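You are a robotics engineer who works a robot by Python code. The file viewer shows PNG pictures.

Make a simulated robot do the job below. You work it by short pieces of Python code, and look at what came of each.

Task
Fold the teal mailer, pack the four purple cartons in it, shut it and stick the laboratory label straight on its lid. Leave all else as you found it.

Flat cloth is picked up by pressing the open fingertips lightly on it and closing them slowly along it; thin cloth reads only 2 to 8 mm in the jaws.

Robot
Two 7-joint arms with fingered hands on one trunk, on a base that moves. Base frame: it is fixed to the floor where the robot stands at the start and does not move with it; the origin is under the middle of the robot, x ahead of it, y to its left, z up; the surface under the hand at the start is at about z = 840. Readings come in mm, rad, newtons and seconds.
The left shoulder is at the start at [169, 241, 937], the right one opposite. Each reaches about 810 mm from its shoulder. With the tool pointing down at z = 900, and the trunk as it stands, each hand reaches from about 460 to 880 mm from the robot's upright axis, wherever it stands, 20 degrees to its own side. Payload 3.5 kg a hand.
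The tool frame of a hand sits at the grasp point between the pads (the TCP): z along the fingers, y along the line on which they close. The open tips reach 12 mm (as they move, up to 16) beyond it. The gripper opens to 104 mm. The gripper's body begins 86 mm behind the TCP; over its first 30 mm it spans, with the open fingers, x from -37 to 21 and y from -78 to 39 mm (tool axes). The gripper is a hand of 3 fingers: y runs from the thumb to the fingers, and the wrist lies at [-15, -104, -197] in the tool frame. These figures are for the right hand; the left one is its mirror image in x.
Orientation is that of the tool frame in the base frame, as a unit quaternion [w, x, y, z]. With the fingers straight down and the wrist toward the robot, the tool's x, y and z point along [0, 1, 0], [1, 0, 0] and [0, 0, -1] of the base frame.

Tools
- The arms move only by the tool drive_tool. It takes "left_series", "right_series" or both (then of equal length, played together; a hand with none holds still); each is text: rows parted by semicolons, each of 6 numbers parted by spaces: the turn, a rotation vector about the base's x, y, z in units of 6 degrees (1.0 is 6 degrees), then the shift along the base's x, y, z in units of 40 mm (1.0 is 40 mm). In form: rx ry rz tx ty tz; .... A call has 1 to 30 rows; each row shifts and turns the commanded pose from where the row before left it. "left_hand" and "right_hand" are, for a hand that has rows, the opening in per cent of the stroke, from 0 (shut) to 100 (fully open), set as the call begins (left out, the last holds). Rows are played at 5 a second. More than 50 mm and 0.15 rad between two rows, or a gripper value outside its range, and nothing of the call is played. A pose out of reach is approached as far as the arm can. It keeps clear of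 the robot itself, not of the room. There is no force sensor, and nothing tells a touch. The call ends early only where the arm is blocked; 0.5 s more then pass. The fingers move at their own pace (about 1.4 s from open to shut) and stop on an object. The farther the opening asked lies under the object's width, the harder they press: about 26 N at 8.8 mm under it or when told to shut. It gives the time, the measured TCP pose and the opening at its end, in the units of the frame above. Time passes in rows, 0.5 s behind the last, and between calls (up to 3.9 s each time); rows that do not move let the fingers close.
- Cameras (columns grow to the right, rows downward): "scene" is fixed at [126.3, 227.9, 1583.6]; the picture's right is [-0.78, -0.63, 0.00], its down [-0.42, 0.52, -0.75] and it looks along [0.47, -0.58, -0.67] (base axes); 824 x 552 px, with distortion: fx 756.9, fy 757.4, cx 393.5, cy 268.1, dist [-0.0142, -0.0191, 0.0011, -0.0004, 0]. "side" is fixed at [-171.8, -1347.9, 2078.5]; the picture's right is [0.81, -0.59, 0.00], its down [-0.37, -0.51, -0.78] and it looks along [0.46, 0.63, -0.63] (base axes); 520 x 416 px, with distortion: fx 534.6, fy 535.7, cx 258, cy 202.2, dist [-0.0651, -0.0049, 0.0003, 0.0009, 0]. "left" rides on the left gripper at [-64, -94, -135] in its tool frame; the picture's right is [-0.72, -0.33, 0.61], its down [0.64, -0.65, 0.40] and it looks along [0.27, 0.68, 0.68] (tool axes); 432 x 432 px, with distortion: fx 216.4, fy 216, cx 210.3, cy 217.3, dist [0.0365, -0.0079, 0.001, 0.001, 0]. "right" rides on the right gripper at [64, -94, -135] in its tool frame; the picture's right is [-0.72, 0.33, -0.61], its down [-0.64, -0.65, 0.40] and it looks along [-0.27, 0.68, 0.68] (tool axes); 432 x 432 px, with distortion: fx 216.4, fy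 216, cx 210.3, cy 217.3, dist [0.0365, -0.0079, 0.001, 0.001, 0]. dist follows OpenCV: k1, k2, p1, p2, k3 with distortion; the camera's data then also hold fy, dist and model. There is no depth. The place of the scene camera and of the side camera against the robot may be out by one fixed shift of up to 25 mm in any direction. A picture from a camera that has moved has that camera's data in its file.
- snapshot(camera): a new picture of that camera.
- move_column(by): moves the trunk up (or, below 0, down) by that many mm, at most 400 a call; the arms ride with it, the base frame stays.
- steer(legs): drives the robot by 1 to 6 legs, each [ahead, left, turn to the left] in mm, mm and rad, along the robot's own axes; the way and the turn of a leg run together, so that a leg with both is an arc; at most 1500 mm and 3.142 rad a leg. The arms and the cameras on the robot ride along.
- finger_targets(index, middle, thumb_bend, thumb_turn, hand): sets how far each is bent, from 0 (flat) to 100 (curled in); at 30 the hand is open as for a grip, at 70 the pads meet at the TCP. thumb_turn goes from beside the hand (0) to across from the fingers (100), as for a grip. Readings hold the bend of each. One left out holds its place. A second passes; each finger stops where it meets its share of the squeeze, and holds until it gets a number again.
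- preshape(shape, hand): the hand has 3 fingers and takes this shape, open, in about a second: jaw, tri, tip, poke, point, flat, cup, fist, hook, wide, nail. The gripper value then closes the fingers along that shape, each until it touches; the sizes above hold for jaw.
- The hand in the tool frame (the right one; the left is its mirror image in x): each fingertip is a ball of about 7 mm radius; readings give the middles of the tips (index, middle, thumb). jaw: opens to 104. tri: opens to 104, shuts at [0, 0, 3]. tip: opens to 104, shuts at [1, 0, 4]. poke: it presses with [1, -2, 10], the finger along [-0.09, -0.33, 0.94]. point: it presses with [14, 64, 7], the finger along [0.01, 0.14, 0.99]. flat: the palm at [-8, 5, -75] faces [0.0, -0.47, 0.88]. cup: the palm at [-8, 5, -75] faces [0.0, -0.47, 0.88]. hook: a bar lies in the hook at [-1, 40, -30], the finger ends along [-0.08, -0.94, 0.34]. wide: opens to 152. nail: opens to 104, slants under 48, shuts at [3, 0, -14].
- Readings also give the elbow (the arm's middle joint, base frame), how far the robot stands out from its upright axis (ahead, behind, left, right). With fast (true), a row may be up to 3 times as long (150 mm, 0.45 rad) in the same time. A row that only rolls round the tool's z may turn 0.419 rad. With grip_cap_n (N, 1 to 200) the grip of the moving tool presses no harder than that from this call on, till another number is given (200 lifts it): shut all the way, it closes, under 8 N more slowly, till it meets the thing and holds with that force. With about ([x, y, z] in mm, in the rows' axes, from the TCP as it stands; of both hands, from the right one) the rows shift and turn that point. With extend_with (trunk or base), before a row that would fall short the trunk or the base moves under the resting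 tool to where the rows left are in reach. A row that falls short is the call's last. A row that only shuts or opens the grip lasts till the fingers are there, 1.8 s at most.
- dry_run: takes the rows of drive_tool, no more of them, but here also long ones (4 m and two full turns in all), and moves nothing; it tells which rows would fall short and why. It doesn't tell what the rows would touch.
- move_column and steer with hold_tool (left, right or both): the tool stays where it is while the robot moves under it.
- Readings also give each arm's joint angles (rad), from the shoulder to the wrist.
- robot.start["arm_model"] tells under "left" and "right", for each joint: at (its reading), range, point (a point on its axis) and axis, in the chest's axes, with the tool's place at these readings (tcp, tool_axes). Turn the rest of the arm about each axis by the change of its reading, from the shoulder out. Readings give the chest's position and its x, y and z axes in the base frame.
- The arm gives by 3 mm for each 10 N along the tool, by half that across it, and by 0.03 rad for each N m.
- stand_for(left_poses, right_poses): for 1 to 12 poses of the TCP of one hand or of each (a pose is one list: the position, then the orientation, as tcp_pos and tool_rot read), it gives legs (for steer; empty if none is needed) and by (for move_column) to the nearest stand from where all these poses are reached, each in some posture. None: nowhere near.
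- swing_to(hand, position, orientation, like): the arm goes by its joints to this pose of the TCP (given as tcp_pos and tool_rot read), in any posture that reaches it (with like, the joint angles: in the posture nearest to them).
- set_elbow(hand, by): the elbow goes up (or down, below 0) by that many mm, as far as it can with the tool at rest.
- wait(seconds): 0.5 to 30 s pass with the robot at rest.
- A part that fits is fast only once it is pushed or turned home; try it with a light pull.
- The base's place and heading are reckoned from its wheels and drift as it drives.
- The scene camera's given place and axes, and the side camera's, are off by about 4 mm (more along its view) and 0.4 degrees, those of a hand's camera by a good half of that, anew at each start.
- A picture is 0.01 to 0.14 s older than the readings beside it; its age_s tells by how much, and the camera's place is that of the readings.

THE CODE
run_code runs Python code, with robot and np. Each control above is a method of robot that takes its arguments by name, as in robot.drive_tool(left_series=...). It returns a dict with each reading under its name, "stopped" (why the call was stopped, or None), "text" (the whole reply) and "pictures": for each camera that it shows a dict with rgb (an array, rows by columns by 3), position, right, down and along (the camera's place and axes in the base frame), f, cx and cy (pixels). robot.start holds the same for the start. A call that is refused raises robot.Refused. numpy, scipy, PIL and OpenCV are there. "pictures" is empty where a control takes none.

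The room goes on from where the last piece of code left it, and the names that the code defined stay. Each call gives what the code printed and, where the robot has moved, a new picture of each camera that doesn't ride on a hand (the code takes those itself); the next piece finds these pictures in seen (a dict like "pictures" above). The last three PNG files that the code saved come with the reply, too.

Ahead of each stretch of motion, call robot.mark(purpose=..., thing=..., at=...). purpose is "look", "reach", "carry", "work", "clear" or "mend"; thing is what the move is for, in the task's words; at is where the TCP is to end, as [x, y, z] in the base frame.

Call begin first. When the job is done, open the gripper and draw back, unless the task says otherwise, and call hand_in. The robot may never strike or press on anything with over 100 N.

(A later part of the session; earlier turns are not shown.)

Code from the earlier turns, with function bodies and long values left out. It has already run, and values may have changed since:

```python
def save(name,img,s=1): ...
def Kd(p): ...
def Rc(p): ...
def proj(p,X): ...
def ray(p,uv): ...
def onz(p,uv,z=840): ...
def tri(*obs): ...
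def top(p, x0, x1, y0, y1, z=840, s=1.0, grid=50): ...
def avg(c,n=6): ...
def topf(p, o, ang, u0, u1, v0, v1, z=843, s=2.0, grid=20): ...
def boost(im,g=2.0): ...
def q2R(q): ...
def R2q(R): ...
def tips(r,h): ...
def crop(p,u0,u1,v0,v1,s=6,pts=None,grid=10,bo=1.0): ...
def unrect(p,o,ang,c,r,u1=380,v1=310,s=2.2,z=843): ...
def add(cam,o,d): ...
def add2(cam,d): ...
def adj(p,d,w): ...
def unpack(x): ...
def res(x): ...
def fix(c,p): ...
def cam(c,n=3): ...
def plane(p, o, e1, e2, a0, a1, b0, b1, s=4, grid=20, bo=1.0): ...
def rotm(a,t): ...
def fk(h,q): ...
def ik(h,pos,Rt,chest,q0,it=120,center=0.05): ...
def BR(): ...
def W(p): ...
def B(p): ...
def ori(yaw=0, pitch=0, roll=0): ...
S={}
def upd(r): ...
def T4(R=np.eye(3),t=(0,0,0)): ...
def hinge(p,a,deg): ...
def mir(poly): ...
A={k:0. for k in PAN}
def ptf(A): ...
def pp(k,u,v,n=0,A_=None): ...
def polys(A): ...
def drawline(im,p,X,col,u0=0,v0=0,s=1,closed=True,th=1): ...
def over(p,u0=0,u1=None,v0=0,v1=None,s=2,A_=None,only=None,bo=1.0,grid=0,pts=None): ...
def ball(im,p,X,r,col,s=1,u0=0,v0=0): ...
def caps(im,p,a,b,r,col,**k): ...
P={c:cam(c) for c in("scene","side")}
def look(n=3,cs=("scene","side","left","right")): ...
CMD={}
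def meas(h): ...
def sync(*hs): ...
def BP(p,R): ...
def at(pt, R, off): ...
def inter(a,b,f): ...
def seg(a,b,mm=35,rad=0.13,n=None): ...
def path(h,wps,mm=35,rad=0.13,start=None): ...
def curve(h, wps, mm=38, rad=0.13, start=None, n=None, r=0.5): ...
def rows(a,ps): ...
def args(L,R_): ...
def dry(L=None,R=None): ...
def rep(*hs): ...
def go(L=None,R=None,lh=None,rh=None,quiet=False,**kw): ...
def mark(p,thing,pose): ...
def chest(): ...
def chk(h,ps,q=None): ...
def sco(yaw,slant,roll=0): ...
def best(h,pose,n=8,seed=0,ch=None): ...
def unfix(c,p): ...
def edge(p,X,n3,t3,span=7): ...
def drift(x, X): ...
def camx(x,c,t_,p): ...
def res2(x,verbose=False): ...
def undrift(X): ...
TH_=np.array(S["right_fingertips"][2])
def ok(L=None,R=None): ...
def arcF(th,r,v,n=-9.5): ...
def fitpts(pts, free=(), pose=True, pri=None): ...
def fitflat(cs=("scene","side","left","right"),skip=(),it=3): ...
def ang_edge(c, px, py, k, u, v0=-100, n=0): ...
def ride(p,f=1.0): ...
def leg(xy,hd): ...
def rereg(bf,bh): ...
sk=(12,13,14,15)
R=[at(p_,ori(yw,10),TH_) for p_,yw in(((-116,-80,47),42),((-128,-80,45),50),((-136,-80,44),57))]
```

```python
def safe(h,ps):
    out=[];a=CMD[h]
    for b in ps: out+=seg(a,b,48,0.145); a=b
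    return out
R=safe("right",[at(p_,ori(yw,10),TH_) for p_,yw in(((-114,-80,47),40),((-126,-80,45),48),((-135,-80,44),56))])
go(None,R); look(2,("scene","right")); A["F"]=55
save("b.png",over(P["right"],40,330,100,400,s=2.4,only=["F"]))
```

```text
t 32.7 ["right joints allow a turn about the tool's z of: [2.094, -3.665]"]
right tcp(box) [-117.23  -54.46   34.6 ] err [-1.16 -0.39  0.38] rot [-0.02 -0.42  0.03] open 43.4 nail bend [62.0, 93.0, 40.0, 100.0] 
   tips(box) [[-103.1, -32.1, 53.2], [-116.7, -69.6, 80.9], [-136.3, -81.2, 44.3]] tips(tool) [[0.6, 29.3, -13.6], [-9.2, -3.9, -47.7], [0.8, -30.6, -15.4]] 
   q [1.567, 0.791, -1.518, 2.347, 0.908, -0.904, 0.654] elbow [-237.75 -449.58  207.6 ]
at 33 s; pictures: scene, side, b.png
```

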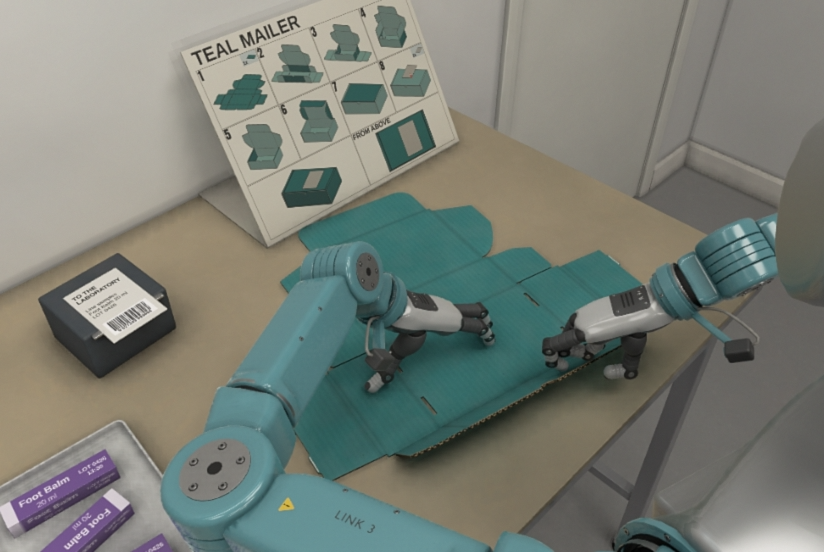

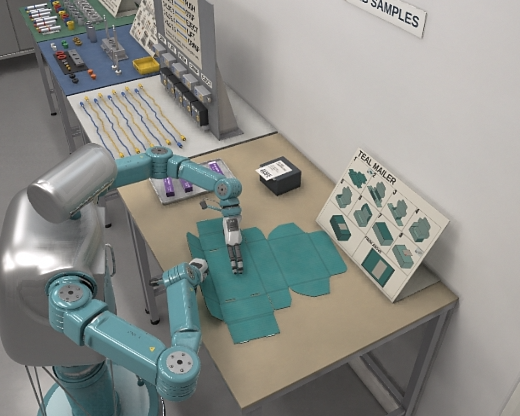

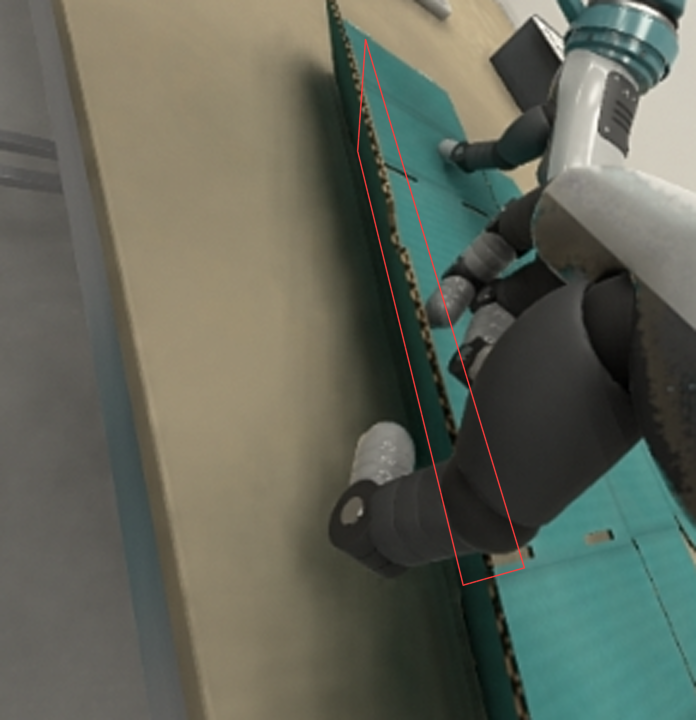

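```python
print("rest",ang_edge("right",400/2.4+40,250/2.4+100,"F",-143,0),ang_edge("right",368/2.4+40,140/2.4+100,"F",-143,50),ang_edge("scene",470,421,"F",-143,50))
Lp=CMD["left"]; L1=BP((24,72,B(Lp[0])[2]),ori(-90,0))
L=path("left",[L1],5)
R=safe("right",[at(arcF(th,r_,v)+[1,0,0],ori(yw,pt),TH_) for th,r_,v,yw,pt in[(50,58,-80,50,12),(66,56,-80,43,12),(84,55,-80,36,10),(102,55,-80,30,8),(120,55,-80,25,6),(136,55,-80,21,4),(150,54,-80,20,4),(161,53,-80,20,4),(169,52,-80,20,4),(173,52,-80,20,4),(173,52,-80,20,4)]])
if ok(L,R):
    mark("work","teal mailer: crease the front wall",R[-1]); go(L,R); look(2); fitflat(skip=sk); A["F"]=173
    save("a.png",over(P["scene"],340,700,260,480,s=2.2,only=["F","FL","FR"]))
```

```text
rest [ 47.2 -11. ] [46.3 45.6] [ 52.4 108.5]
STOPPED: stopped in row 11 (right hand): the arm was blocked; the commanded pose is now the measured one
t 35.3 ["left joints allow a turn about the tool's z of: [2.094, -3.665]", "right joints allow a turn about the tool's z of: [2.618, -3.316]", 'stopped in row 11 (right hand): the arm was blocked; the commanded pose is now the measured one']
left tcp(box) [23.38 70.7  -3.6 ] err [-0.62 -1.3   7.1 ] rot [-0.79 -0.14 -0.23] open 150.8 wide bend [14.0, 16.0, 0.0, 100.0] 
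   tips(box) [[16.8, -12.5, 11.1], [35.2, -11.1, 10.6], [22.0, 155.4, 10.1]] tips(tool) [[-6.2, 83.4, -13.6], [12.2, 81.9, -13.0], [-1.7, -84.5, -14.9]] 
   q [1.531, 0.641, -1.382, 1.496, 1.799, -1.079, -0.78] elbow [-153.05  376.08  193.2 ]
right tcp(box) [  0.11 -69.48  32.3 ] err [-8.78  1.08 28.61] rot [-0.07  1.39 -0.34] open 45.3 nail bend [62.0, 93.0, 39.0, 100.0] 
   tips(box) [[27.2, -58.5, 47.7], [-2.4, -80.5, 79.7], [-30.2, -79.3, 45.4]] tips(tool) [[1.3, 29.9, -14.0], [-9.2, -3.9, -47.7], [1.0, -31.2, -14.6]] 
   q [1.567, 0.524, -1.422, 1.962, 0.813, -1.3, 1.052] elbow [-192.11 -383.61  199.2 ]
box [ 440.27 -361.79] -19.67 122 0.12
at 35 s; pictures: scene, side, a.png
```

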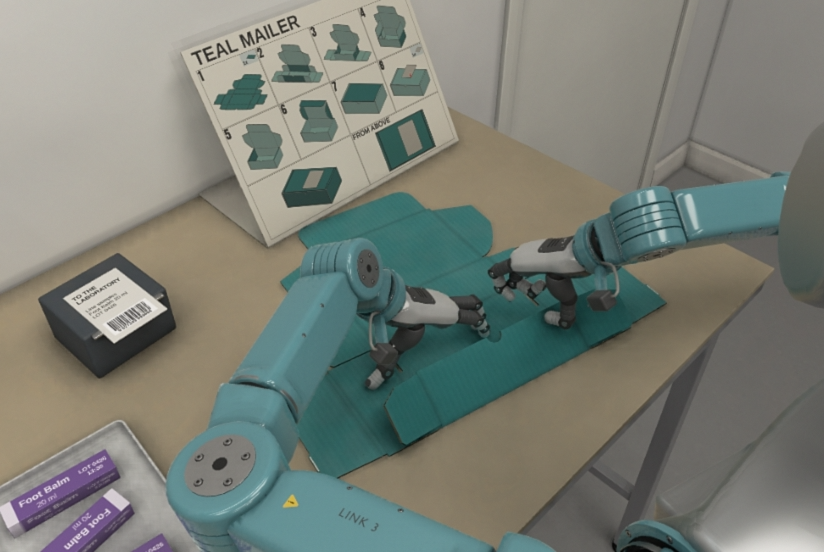

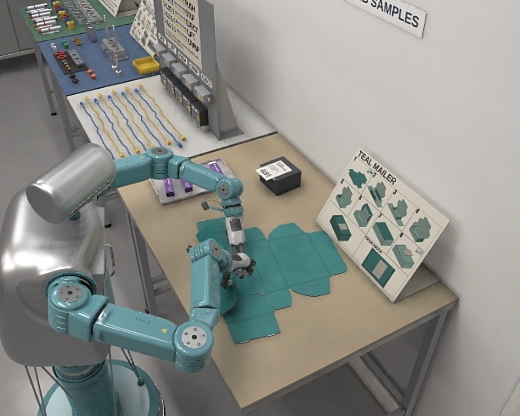

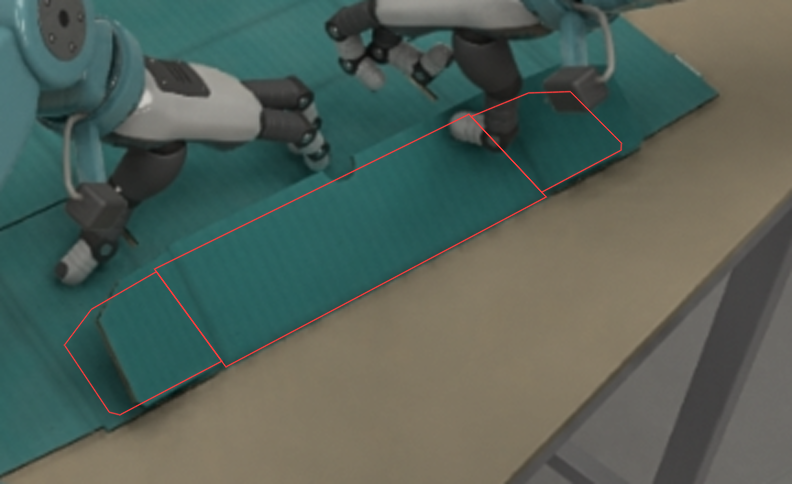

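```python
sync("right")
print(ang_edge("scene",340+250/2.2,260+208/2.2,"F",-143,50)); A["F"]=140
save("a.png",crop(P["right"],60,432,60,432,2.6,grid=0))
save("b.png",crop(P["left"],150,432,100,432,2.6,grid=0))
upd(robot.wait(seconds=20)); rep()
```

```text
[159.8  51.7]
left tcp(box) [24.15 70.96 -4.5 ] err [ 0.56 -1.94  6.2 ] rot [-0.77 -0.25 -0.11] open 151.7 wide bend [14.0, 16.0, 0.0, 100.0] 
   tips(box) [[17.5, -12.2, 10.2], [34.9, -11.8, 11.4], [25.3, 155.2, 10.5]] tips(tool) [[-6.2, 83.4, -13.6], [11.2, 82.9, -14.7], [0.9, -84.0, -16.1]] 
   q [1.527, 0.644, -1.382, 1.497, 1.796, -1.075, -0.78] elbow [-156.36  380.99  194.4 ]
right tcp(box) [ -0.1  -68.54  32.5 ] err [ 0.54 -0.02  0.2 ] rot [ 0.05 -0.16  0.08] open 44.4 nail bend [62.0, 93.0, 39.0, 100.0] 
   tips(box) [[27.0, -57.6, 48.0], [-2.8, -79.6, 79.9], [-29.2, -79.5, 44.5]] tips(tool) [[1.3, 29.9, -14.0], [-9.2, -3.9, -47.7], [-0.5, -30.5, -13.5]] 
   q [1.566, 0.525, -1.422, 1.965, 0.808, -1.297, 1.054] elbow [-192.6 -386.5  198.6]
at 55 s; pictures: scene, side, a.png, b.png
```

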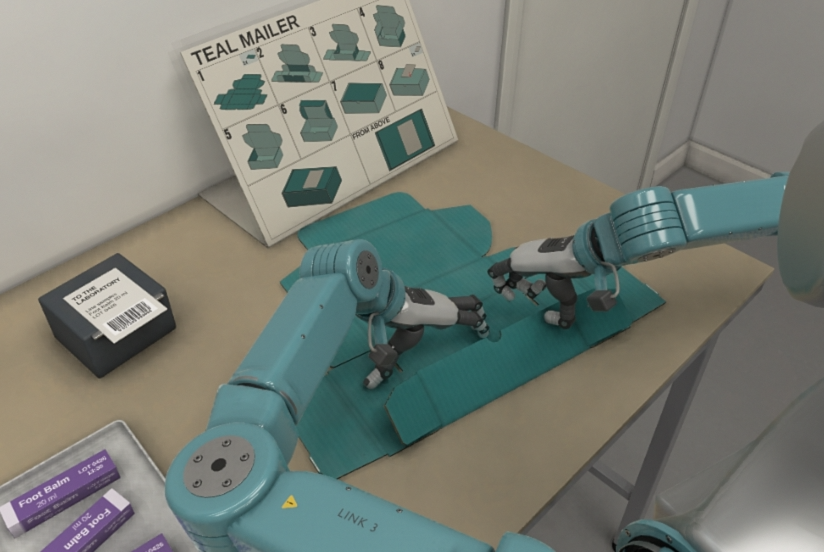

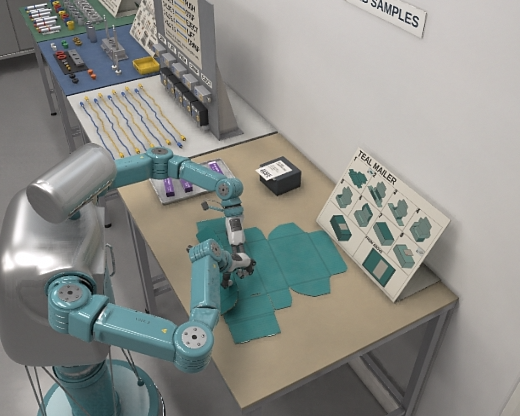

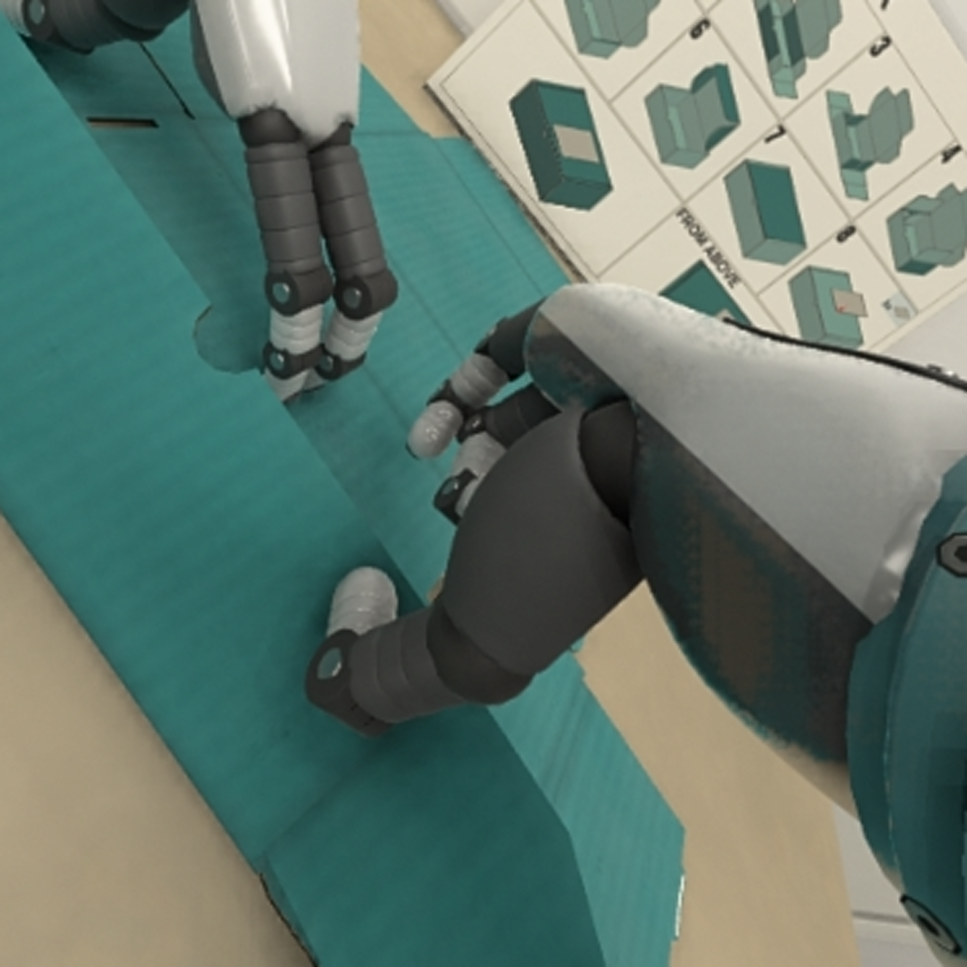

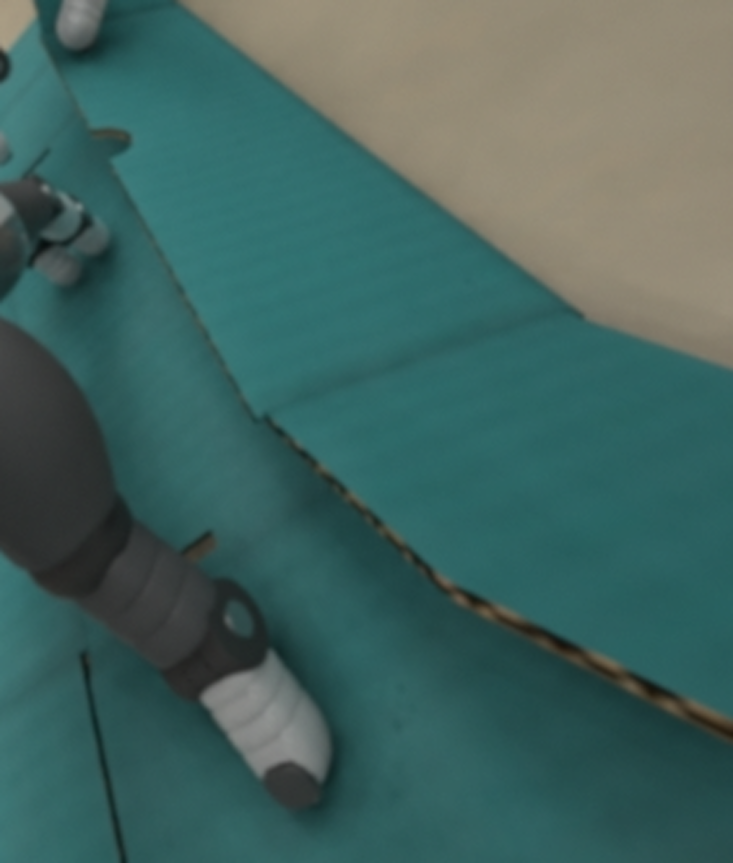

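```python
print(ang_edge("left",150+255/2.6,100+415/2.6,"F",-143,110))
R=safe("right",[at(arcF(th,r_,-80),ori(yw,pt),TH_) for th,r_,yw,pt in[(130,55,23,5),(112,55,28,7),(94,55,33,9),(76,56,39,10)]]+[at(p_,ori(yw,10),TH_) for p_,yw in(((-112,-80,47),45),((-126,-80,45),51))])
mark("clear","teal mailer: front wall",R[-1]); go(None,R); look(2); A["F"]=60; A["FL"]=A["FR"]=0
save("b.png",over(P["right"],40,400,100,432,s=2.2,only=["F","FL","FR"]))
```

```text
[145.8 116.3]
t 57.8 ["right joints allow a turn about the tool's z of: [2.094, -3.665]"]
right tcp(box) [-102.7   -56.05   27.9 ] err [ 2.18 -0.23 -7.32] rot [ 0.22 -0.69  0.46] open 44.9 nail bend [62.0, 93.0, 40.0, 100.0] 
   tips(box) [[-87.1, -34.2, 47.2], [-104.7, -70.5, 74.3], [-123.5, -80.8, 36.7]] tips(tool) [[1.3, 29.9, -14.0], [-7.8, -3.8, -47.9], [0.8, -30.1, -14.6]] 
   q [1.511, 0.777, -1.484, 2.318, 0.838, -0.942, 0.707] elbow [-239.1  -446.25  198.7 ]
at 58 s; pictures: scene, side, b.png
```

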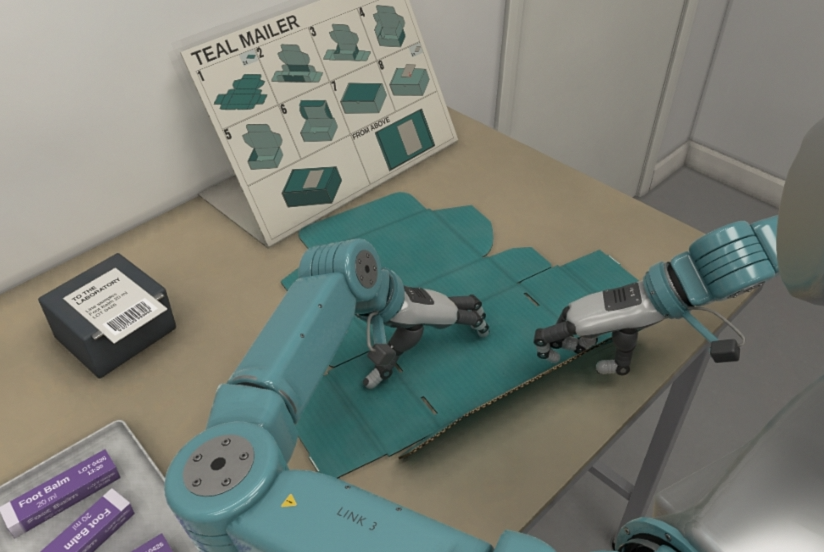

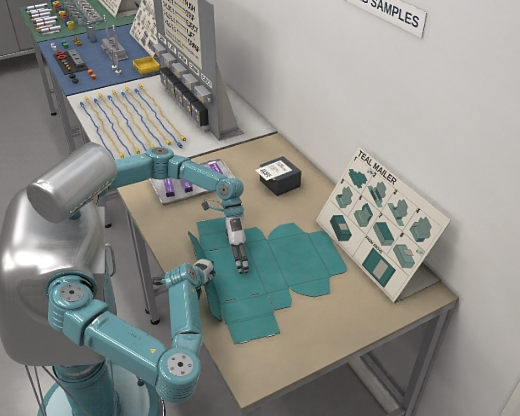

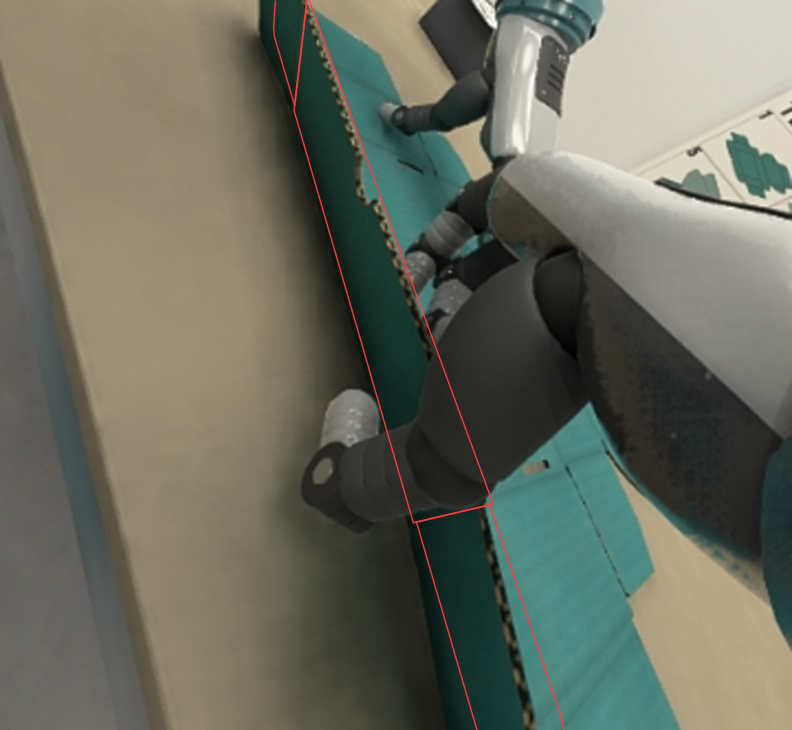

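```python
sync("right")
R=path("right",[at((-124,-84,65),ori(50,10),TH_),at((-118,-100,92),ori(48,8),TH_)],20)
go(None,R); look(2)
save("b.png",over(P["right"],0,400,60,432,s=2.2,only=["F","FL","FR"]))
```

```text
t 59.2 ["right joints allow a turn about the tool's z of: [2.094, -3.665]"]
right tcp(box) [-95.89 -78.36  80.8 ] err [-0.01 -1.13 -0.31] rot [-0.05  0.23 -0.25] open 44.9 nail bend [62.0, 93.0, 40.0, 100.0] 
   tips(box) [[-78.2, -57.0, 98.7], [-96.4, -91.4, 126.2], [-117.8, -101.4, 91.2]] tips(tool) [[1.3, 29.9, -14.0], [-8.3, -3.7, -46.4], [0.8, -30.1, -14.6]] 
   q [1.651, 0.813, -1.396, 2.325, 1.075, -1.049, 0.693] elbow [-241.12 -455.46  232.5 ]
at 59 s; pictures: scene, side, b.png
```

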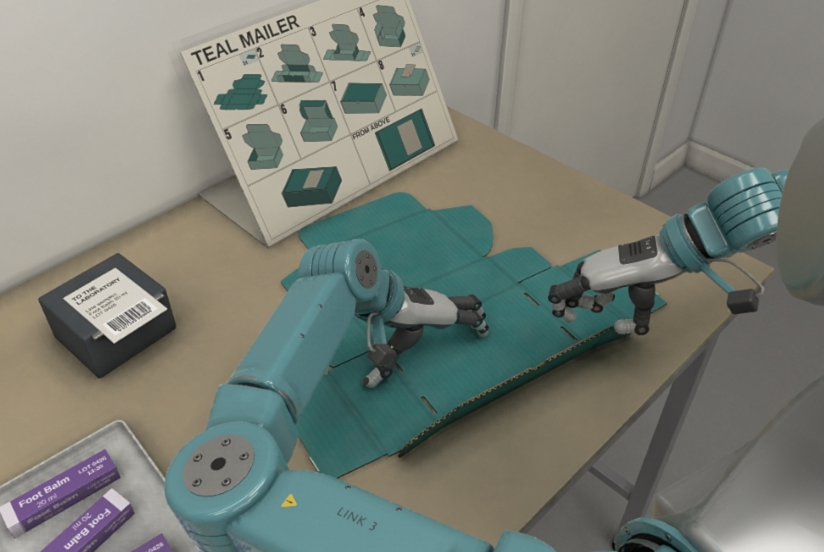

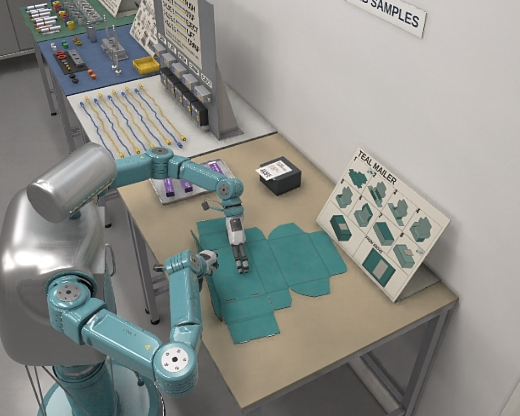

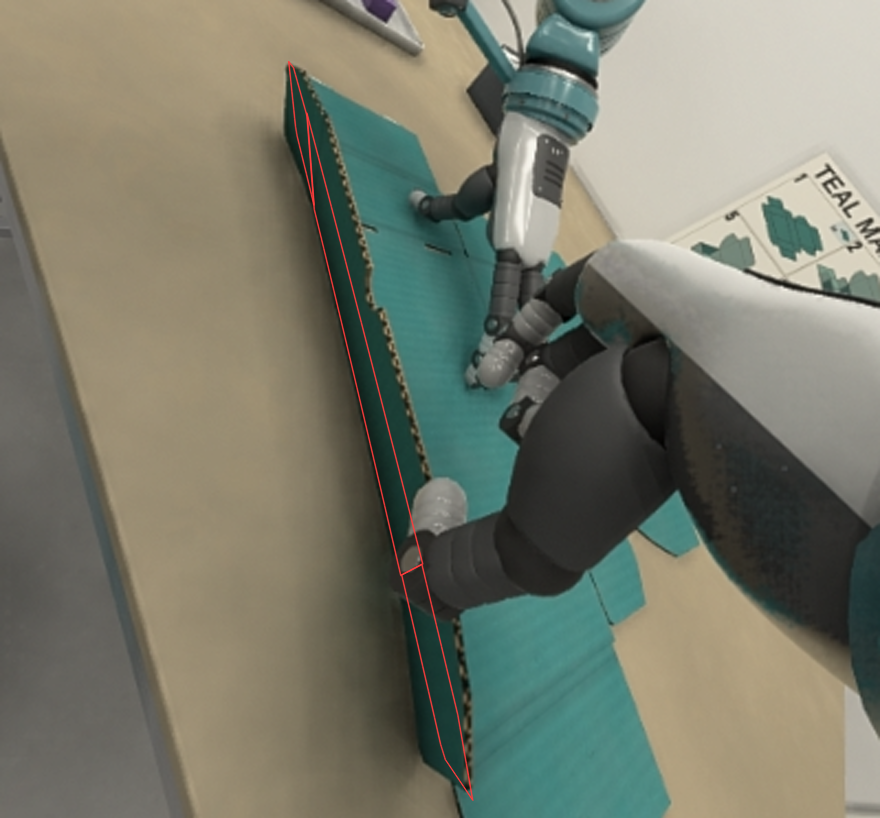

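```python
fitflat(skip=sk); A["F"]=66
mark("reach","teal mailer: back wall",BP((120,-200,40),ori(0)))
upd(robot.preshape(shape="flat",hand="right")); rep("right"); look(2,("scene","right","left"))
t_,R_=meas("right")
save("a.png",plane(P["scene"],t_+R_[:,0]*12,R_[:,1],-R_[:,2],-100,140,-10,150,s=4,grid=10))
print(B([*S["robot x, y, heading"][:2],0]),B(S["chest position"]))
```

```text
box [ 440.01 -361.53] -19.72 156 0.18
right tcp(box) [-95.37 -78.35  80.7 ] err [ 0.11 -0.88 -0.41] rot [-0.05  0.23 -0.19] open 96.0 flat bend [4.0, 5.0, 35.0, 23.0] 
   tips(box) [[-43.2, -4.8, 114.5], [-21.6, -13.9, 107.3], [-101.1, -12.8, 132.1]] tips(tool) [[10.8, 93.3, -21.3], [-11.4, 100.0, -13.2], [48.3, 51.3, -44.7]] 
   q [1.651, 0.812, -1.398, 2.325, 1.075, -1.051, 0.695] elbow [-239.2  -453.27  230.6 ]
[-529.4     9.02 -840.  ] [-451.77    2.86  263.6 ]
at 60 s; pictures: scene, side, a.png
```

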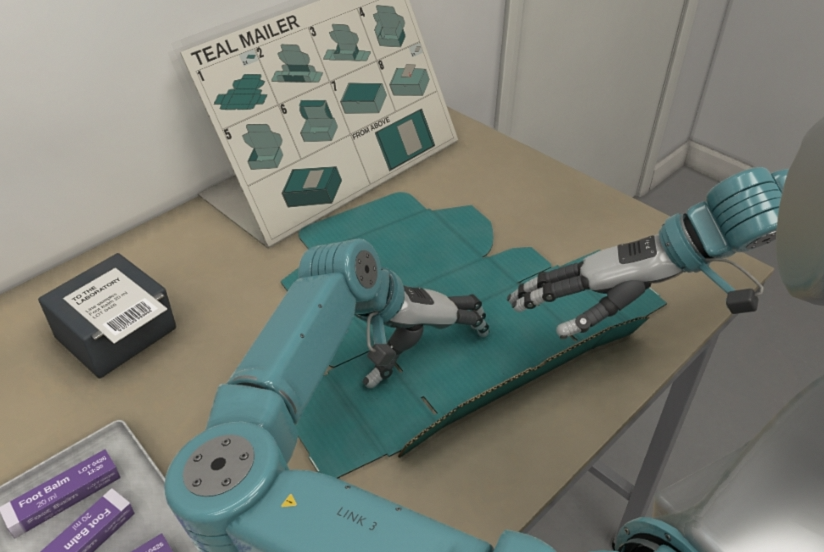

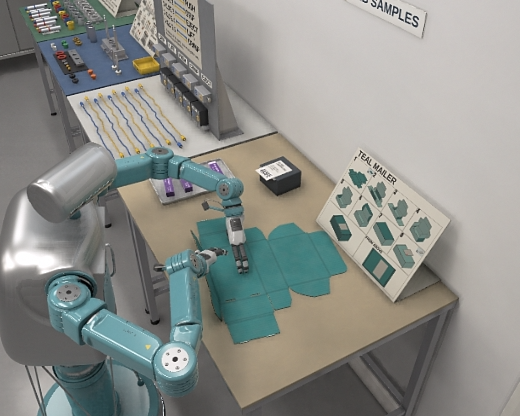

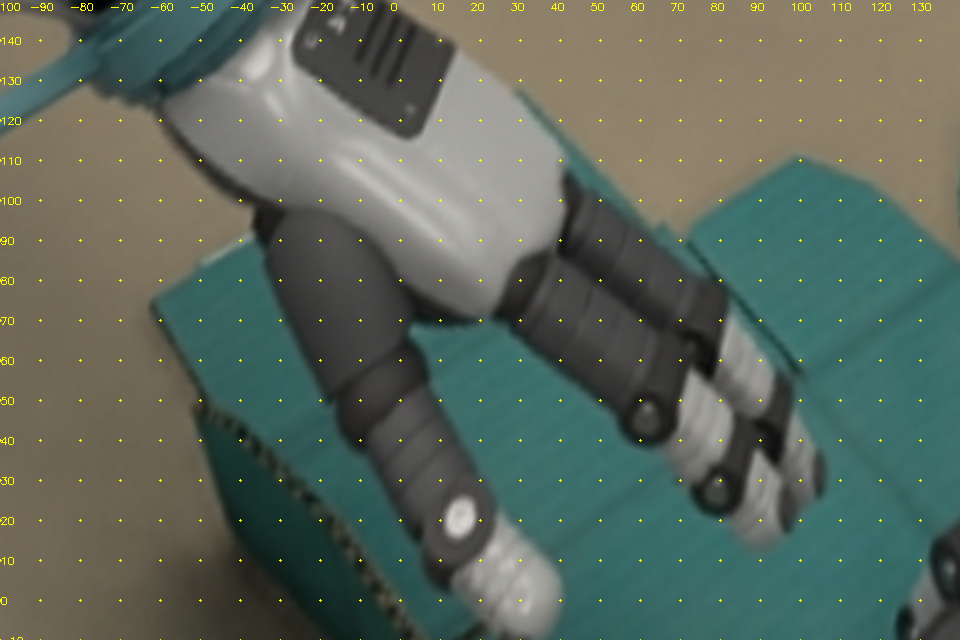

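```python
MT={"right":np.array([-11.4,100,-13.2]),"left":np.array([11.4,100,-13.2])}
def rod(yaw,sl,roll=0):
    d=np.array([np.cos(np.radians(yaw))*np.cos(np.radians(sl)),np.sin(np.radians(yaw))*np.cos(np.radians(sl)),-np.sin(np.radians(sl))])
    return rotm(d,np.radians(roll))@ori(yaw,50-sl)
def arcK(th,r,v,n=-9.): return pp("K",72+r,v,n,{"K":th})
def track(h,ps,q=None,every=1):
    q=np.array(S[h+"_joint angles"] if q is None else q)
    for i,p in enumerate(ps):
        q,ep,er,pts,mg=ik(h,p[0],p[1],chest(),q,it=30,center=.02)
        if i%every==0 or i==len(ps)-1: print(i,"%.0f %.2f mg%.2f"%(ep,er,mg),q.round(2),"el",B(pts[3]).round(),"wr",B(pts[5]).round())
    return q
M=MT["right"]
wp=[at((40,-120,110),rod(45,35,45),M),at((110,-170,80),rod(50,30,100),M),at((150,-175,45),rod(55,27,150),M),at((160,-160,22),rod(55,27,180),M)]
R=curve("right",wp,rad=.145); print(len(R)); print(ok(None,R))
q=track("right",R,every=5)
arc=[at(arcK(th,r_,v),rod(y,s,ro),M) for th,r_,v,y,s,ro in[(10,115,-110,58,25,180),(25,110,-100,65,20,180),(45,105,-95,75,15,170),(70,100,-90,85,12,160),(95,90,-90,92,12,150),(120,75,-90,95,18,140),(142,65,-90,95,25,140)]]
track("right",arc,q)
```

```text
22
True
0 0 0.00 mg0.20 [ 1.6   0.86 -1.35  2.31  1.1  -1.01  0.75] el [-252. -465.  223.] wr [-165. -201.  260.]
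5 0 0.00 mg0.32 [ 1.39  1.03 -1.15  2.19  1.26 -0.84  1.08] el [-300. -494.  199.] wr [-135. -272.  243.]
10 0 0.00 mg0.59 [ 1.27  0.98 -1.01  1.93  1.54 -0.76  1.35] el [-298. -488.  177.] wr [ -81. -317.  224.]
15 0 0.00 mg0.89 [ 1.19  0.82 -0.85  1.62  1.72 -0.83  1.7 ] el [-273. -458.  147.] wr [ -24. -343.  204.]
20 0 0.00 mg0.78 [ 1.18  0.64 -0.75  1.36  1.72 -0.9   2.22] el [-244. -419.  129.] wr [  20. -345.  183.]
21 0 0.00 mg0.67 [ 1.19  0.61 -0.75  1.31  1.71 -0.9   2.34] el [-238. -411.  128.] wr [  28. -342.  180.]
0 0 0.00 mg0.81 [ 1.23  0.43 -0.74  1.1   1.72 -0.91  2.19] el [-209. -364.  125.] wr [  62. -304.  162.]
1 0 0.00 mg0.79 [ 1.23  0.39 -0.63  1.03  1.82 -1.06  2.03] el [-204. -356.  126.] wr [  70. -318.  168.]
2 0 0.00 mg0.72 [ 1.25  0.36 -0.52  0.94  1.91 -1.29  1.72] el [-199. -349.  131.] wr [  77. -337.  175.]
3 0 0.00 mg0.52 [ 1.24  0.35 -0.46  0.95  1.97 -1.48  1.52] el [-199. -350.  130.] wr [  76. -347.  182.]
4 0 0.00 mg0.42 [ 1.18  0.4  -0.45  1.07  2.02 -1.58  1.36] el [-213. -361.  116.] wr [  60. -350.  179.]
5 0 0.00 mg0.42 [ 1.11  0.47 -0.5   1.25  2.01 -1.58  1.24] el [-230. -379.  105.] wr [  37. -342.  180.]
6 0 0.00 mg0.48 [ 1.1   0.53 -0.58  1.39  1.96 -1.53  1.3 ] el [-240. -394.  107.] wr [  19. -327.  188.]
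at 60 s; pictures: scene, side
```

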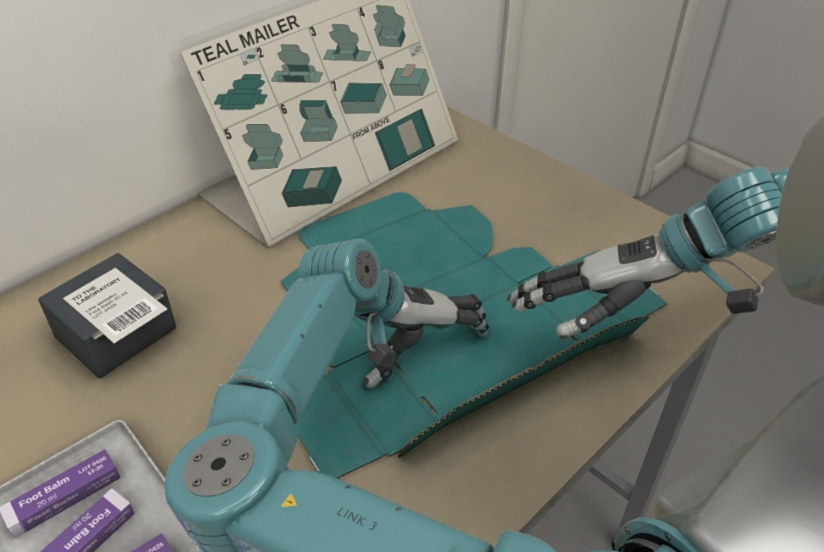

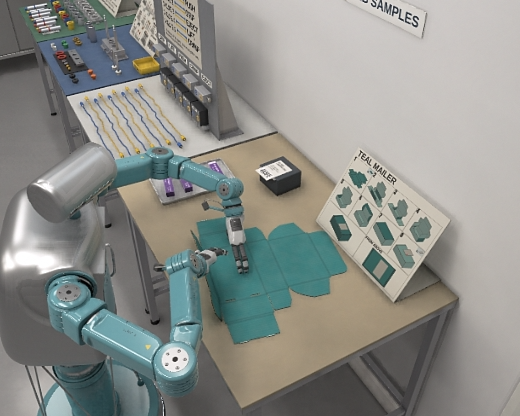

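```python
WM={"left":np.array([-3,-1,-14.2]),"right":np.array([3,-1,-14.2])}
wp=[at((40,-120,110),rod(45,35,45),M),at((115,-175,80),rod(52,30,100),M),at((160,-180,48),rod(60,27,150),M),at((170,-168,22),rod(62,27,180),M)]
R=curve("right",wp,rad=.145)
Lc=CMD["left"]
L=path("left",[(Lc[0]+[0,0,14],Lc[1]),at((-10,66,22),ori(-90,0,9),WM["left"])+(18,),at((-38,62,19),ori(-90,0,18),WM["left"])+(15,),at((-38,62,2.5),ori(-90,0,18),WM["left"])+(4.5,)])
mark("reach","teal mailer: back wall",R[-1]); go(L,R); look(2); fitflat(skip=sk)
save("a.png",over(P["right"],60,330,100,330,s=4,only=["DR","KR"],pts=tips(S,"right")))
```

```text
t 65.0 ["left joints allow a turn about the tool's z of: [3.142, -1.92]", "right joints allow a turn about the tool's z of: [0.349, -2.443]"]
left tcp(box) [-27.48  58.27  -3.8 ] err [ 3.28 -2.73  6.28] rot [-0.72  0.   -0.1 ] open 151.4 wide bend [14.0, 16.0, 0.0, 100.0] 
   tips(box) [[-38.3, -25.3, 8.1], [-22.3, -24.7, 13.1], [-31.9, 142.6, 9.4]] tips(tool) [[-6.8, 83.7, -13.6], [10.0, 83.2, -13.4], [0.1, -84.1, -15.0]] 
   q [1.492, 0.813, -1.454, 2.026, 1.262, -0.852, -0.377] elbow [-183.08  422.11  196.6 ]
right tcp(box) [ 175.6 -182.   123.7] err [ 0.05 -0.14  1.29] rot [ 0.3   0.05 -0.13] open 0.1 flat bend [0.0, 0.0, 70.0, 0.0] 
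   tips(box) [[184.8, -189.4, 23.9], [168.1, -172.3, 15.3], [194.7, -230.8, 57.3]] tips(tool) [[12.0, 96.6, -25.0], [-10.8, 106.7, -19.9], [40.1, 56.7, -48.3]] 
   q [1.463, 0.635, -1.19, 1.037, 2.269, -0.892, 1.957] elbow [-217.17 -416.9   184.9 ]
box [ 440.53 -362.13] -19.69 171 0.31
at 65 s; pictures: scene, side, a.png
```

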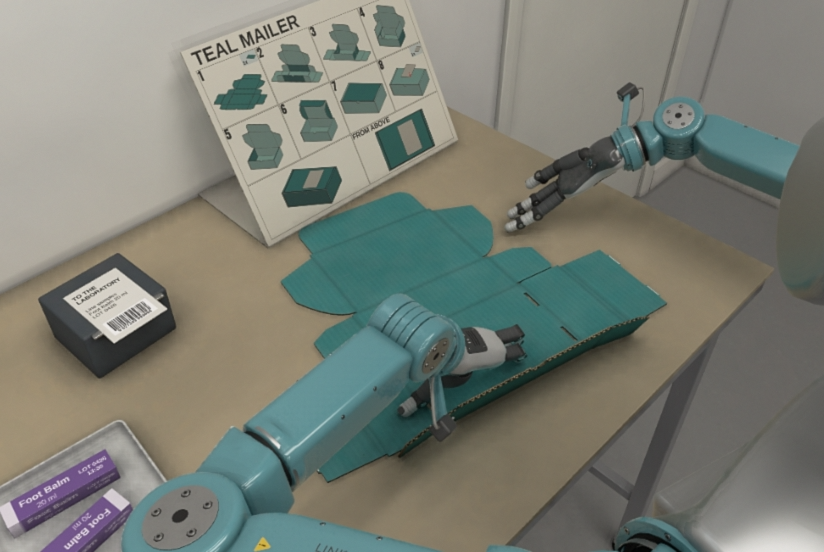

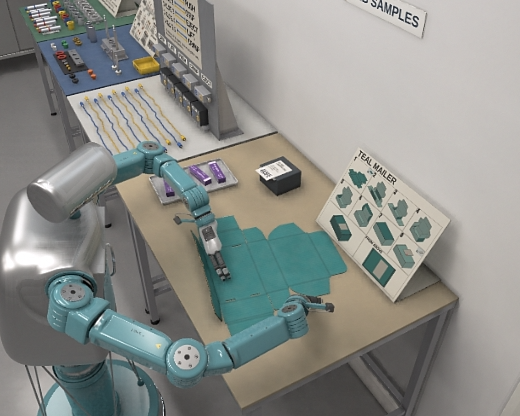

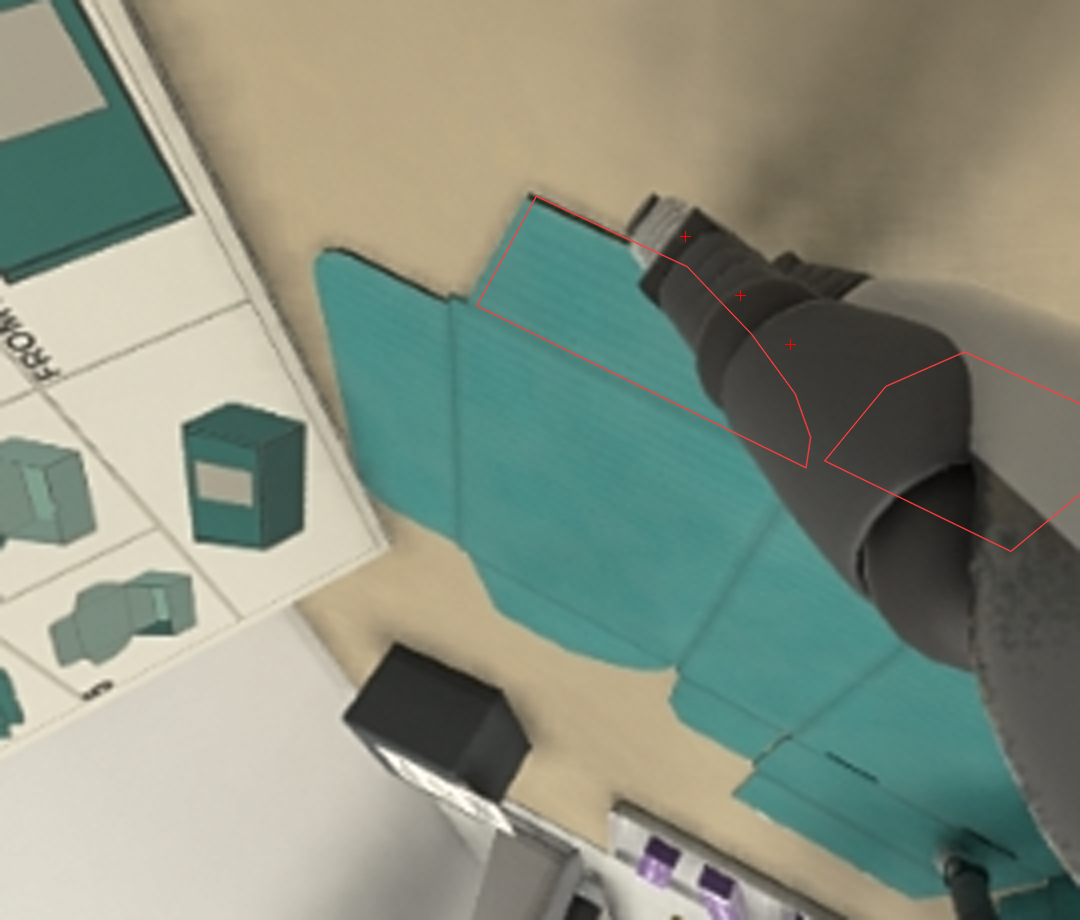

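```python
MT={"right":np.array([-10.8,106.7,-19.9]),"left":np.array([10.8,106.7,-19.9])}; M=MT["right"]
def rod(yaw,sl,roll=0):
    d=np.array([np.cos(np.radians(yaw))*np.cos(np.radians(sl)),np.sin(np.radians(yaw))*np.cos(np.radians(sl)),-np.sin(np.radians(sl))])
    return rotm(d,np.radians(roll))@ori(yaw,38-sl)
dr=np.array([np.cos(np.radians(62)),np.sin(np.radians(62)),0]); E0=np.array([178,-152.5,0]); Ro=rod(62,25,180)
R=path("right",[at(E0-21*dr+[0,0,13],Ro,M),at(E0-18*dr+[0,0,4.5],Ro,M)+(4,),at(E0-14*dr+[0,0,4.5],Ro,M)+(4,)],rad=.1)
mark("work","teal mailer: get under the lid's edge",R[-1]); go(None,R)
z=B(tips(S,"right")[1])[2]
if z>5.5:
    R=path("right",[at(E0-1*dr+[0,0,4.5],Ro,M)+(4,)]); go(None,R)
look(3,("scene",)); save("a.png",crop(P["scene"],450,570,180,280,8,grid=0,pts=tips(S,"right")))
```

```text
t 66.9 ["right joints allow a turn about the tool's z of: [0.349, -2.269]"]
right tcp(box) [ 167.28 -197.46  108.5 ] err [ 0.73 -0.41 -0.1 ] rot [ 0.09 -0.05 -0.03] open 0.1 flat bend [0.0, 0.0, 70.0, 0.0] 
   tips(box) [[188.1, -183.9, 11.1], [172.4, -164.2, 6.3], [194.6, -231.5, 36.0]] tips(tool) [[12.0, 96.6, -25.0], [-11.1, 105.4, -18.3], [40.1, 56.7, -48.3]] 
   q [1.258, 0.597, -0.97, 0.946, 2.45, -0.93, 1.642] elbow [-228.71 -402.46  139.  ]
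t 68.2 ["right joints allow a turn about the tool's z of: [0.349, -2.094]"]
right tcp(box) [ 171.86 -185.62  107.9 ] err [-0.79 -0.05 -0.7 ] rot [-0.14  0.23 -0.04] open 0.1 flat bend [0.0, 0.0, 70.0, 0.0] 
   tips(box) [[192.2, -172.5, 10.4], [177.0, -152.2, 6.3], [198.8, -219.9, 35.4]] tips(tool) [[12.0, 96.6, -25.0], [-10.9, 105.1, -17.3], [40.1, 56.7, -48.3]] 
   q [1.271, 0.565, -0.977, 0.925, 2.436, -0.92, 1.649] elbow [-220.34 -396.17  137.9 ]
at 68 s; pictures: scene, side, a.png
```

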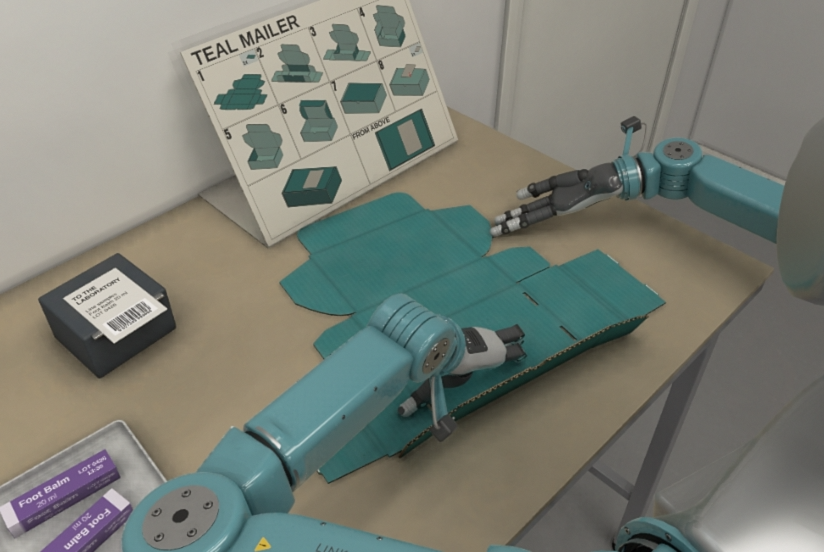

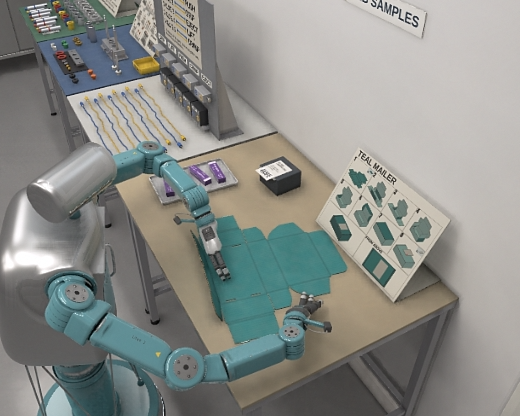

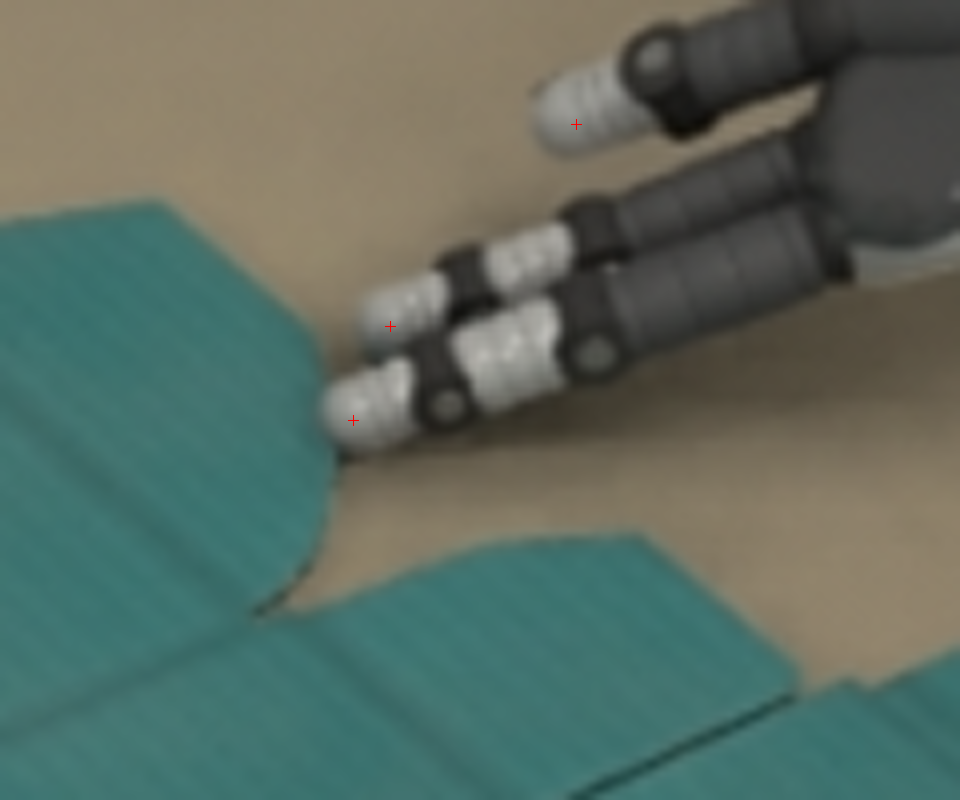

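```python
R=path("right",[at(E0+7*dr+[0,0,4.0],Ro,M)+(3,)]); go(None,R)
look(3,("scene",)); save("a.png",over(P["scene"],440,560,180,280,8,only=["DR","KR"],pts=tips(S,"right")))
```

```text
t 69.3 ["right joints allow a turn about the tool's z of: [0.349, -2.094]"]
right tcp(box) [ 175.92 -179.18  108.3 ] err [-0.48 -0.67  0.2 ] rot [-0.14  0.23 -0.04] open 0.1 flat bend [0.0, 2.0, 70.0, 0.0] 
   tips(box) [[196.3, -166.0, 10.8], [180.2, -149.2, 5.7], [202.9, -213.5, 35.8]] tips(tool) [[12.0, 96.6, -25.0], [-10.1, 104.4, -20.8], [40.1, 56.7, -48.3]] 
   q [1.279, 0.548, -0.983, 0.915, 2.426, -0.911, 1.658] elbow [-218.35 -392.81  138.7 ]
at 69 s; pictures: scene, side, a.png
```

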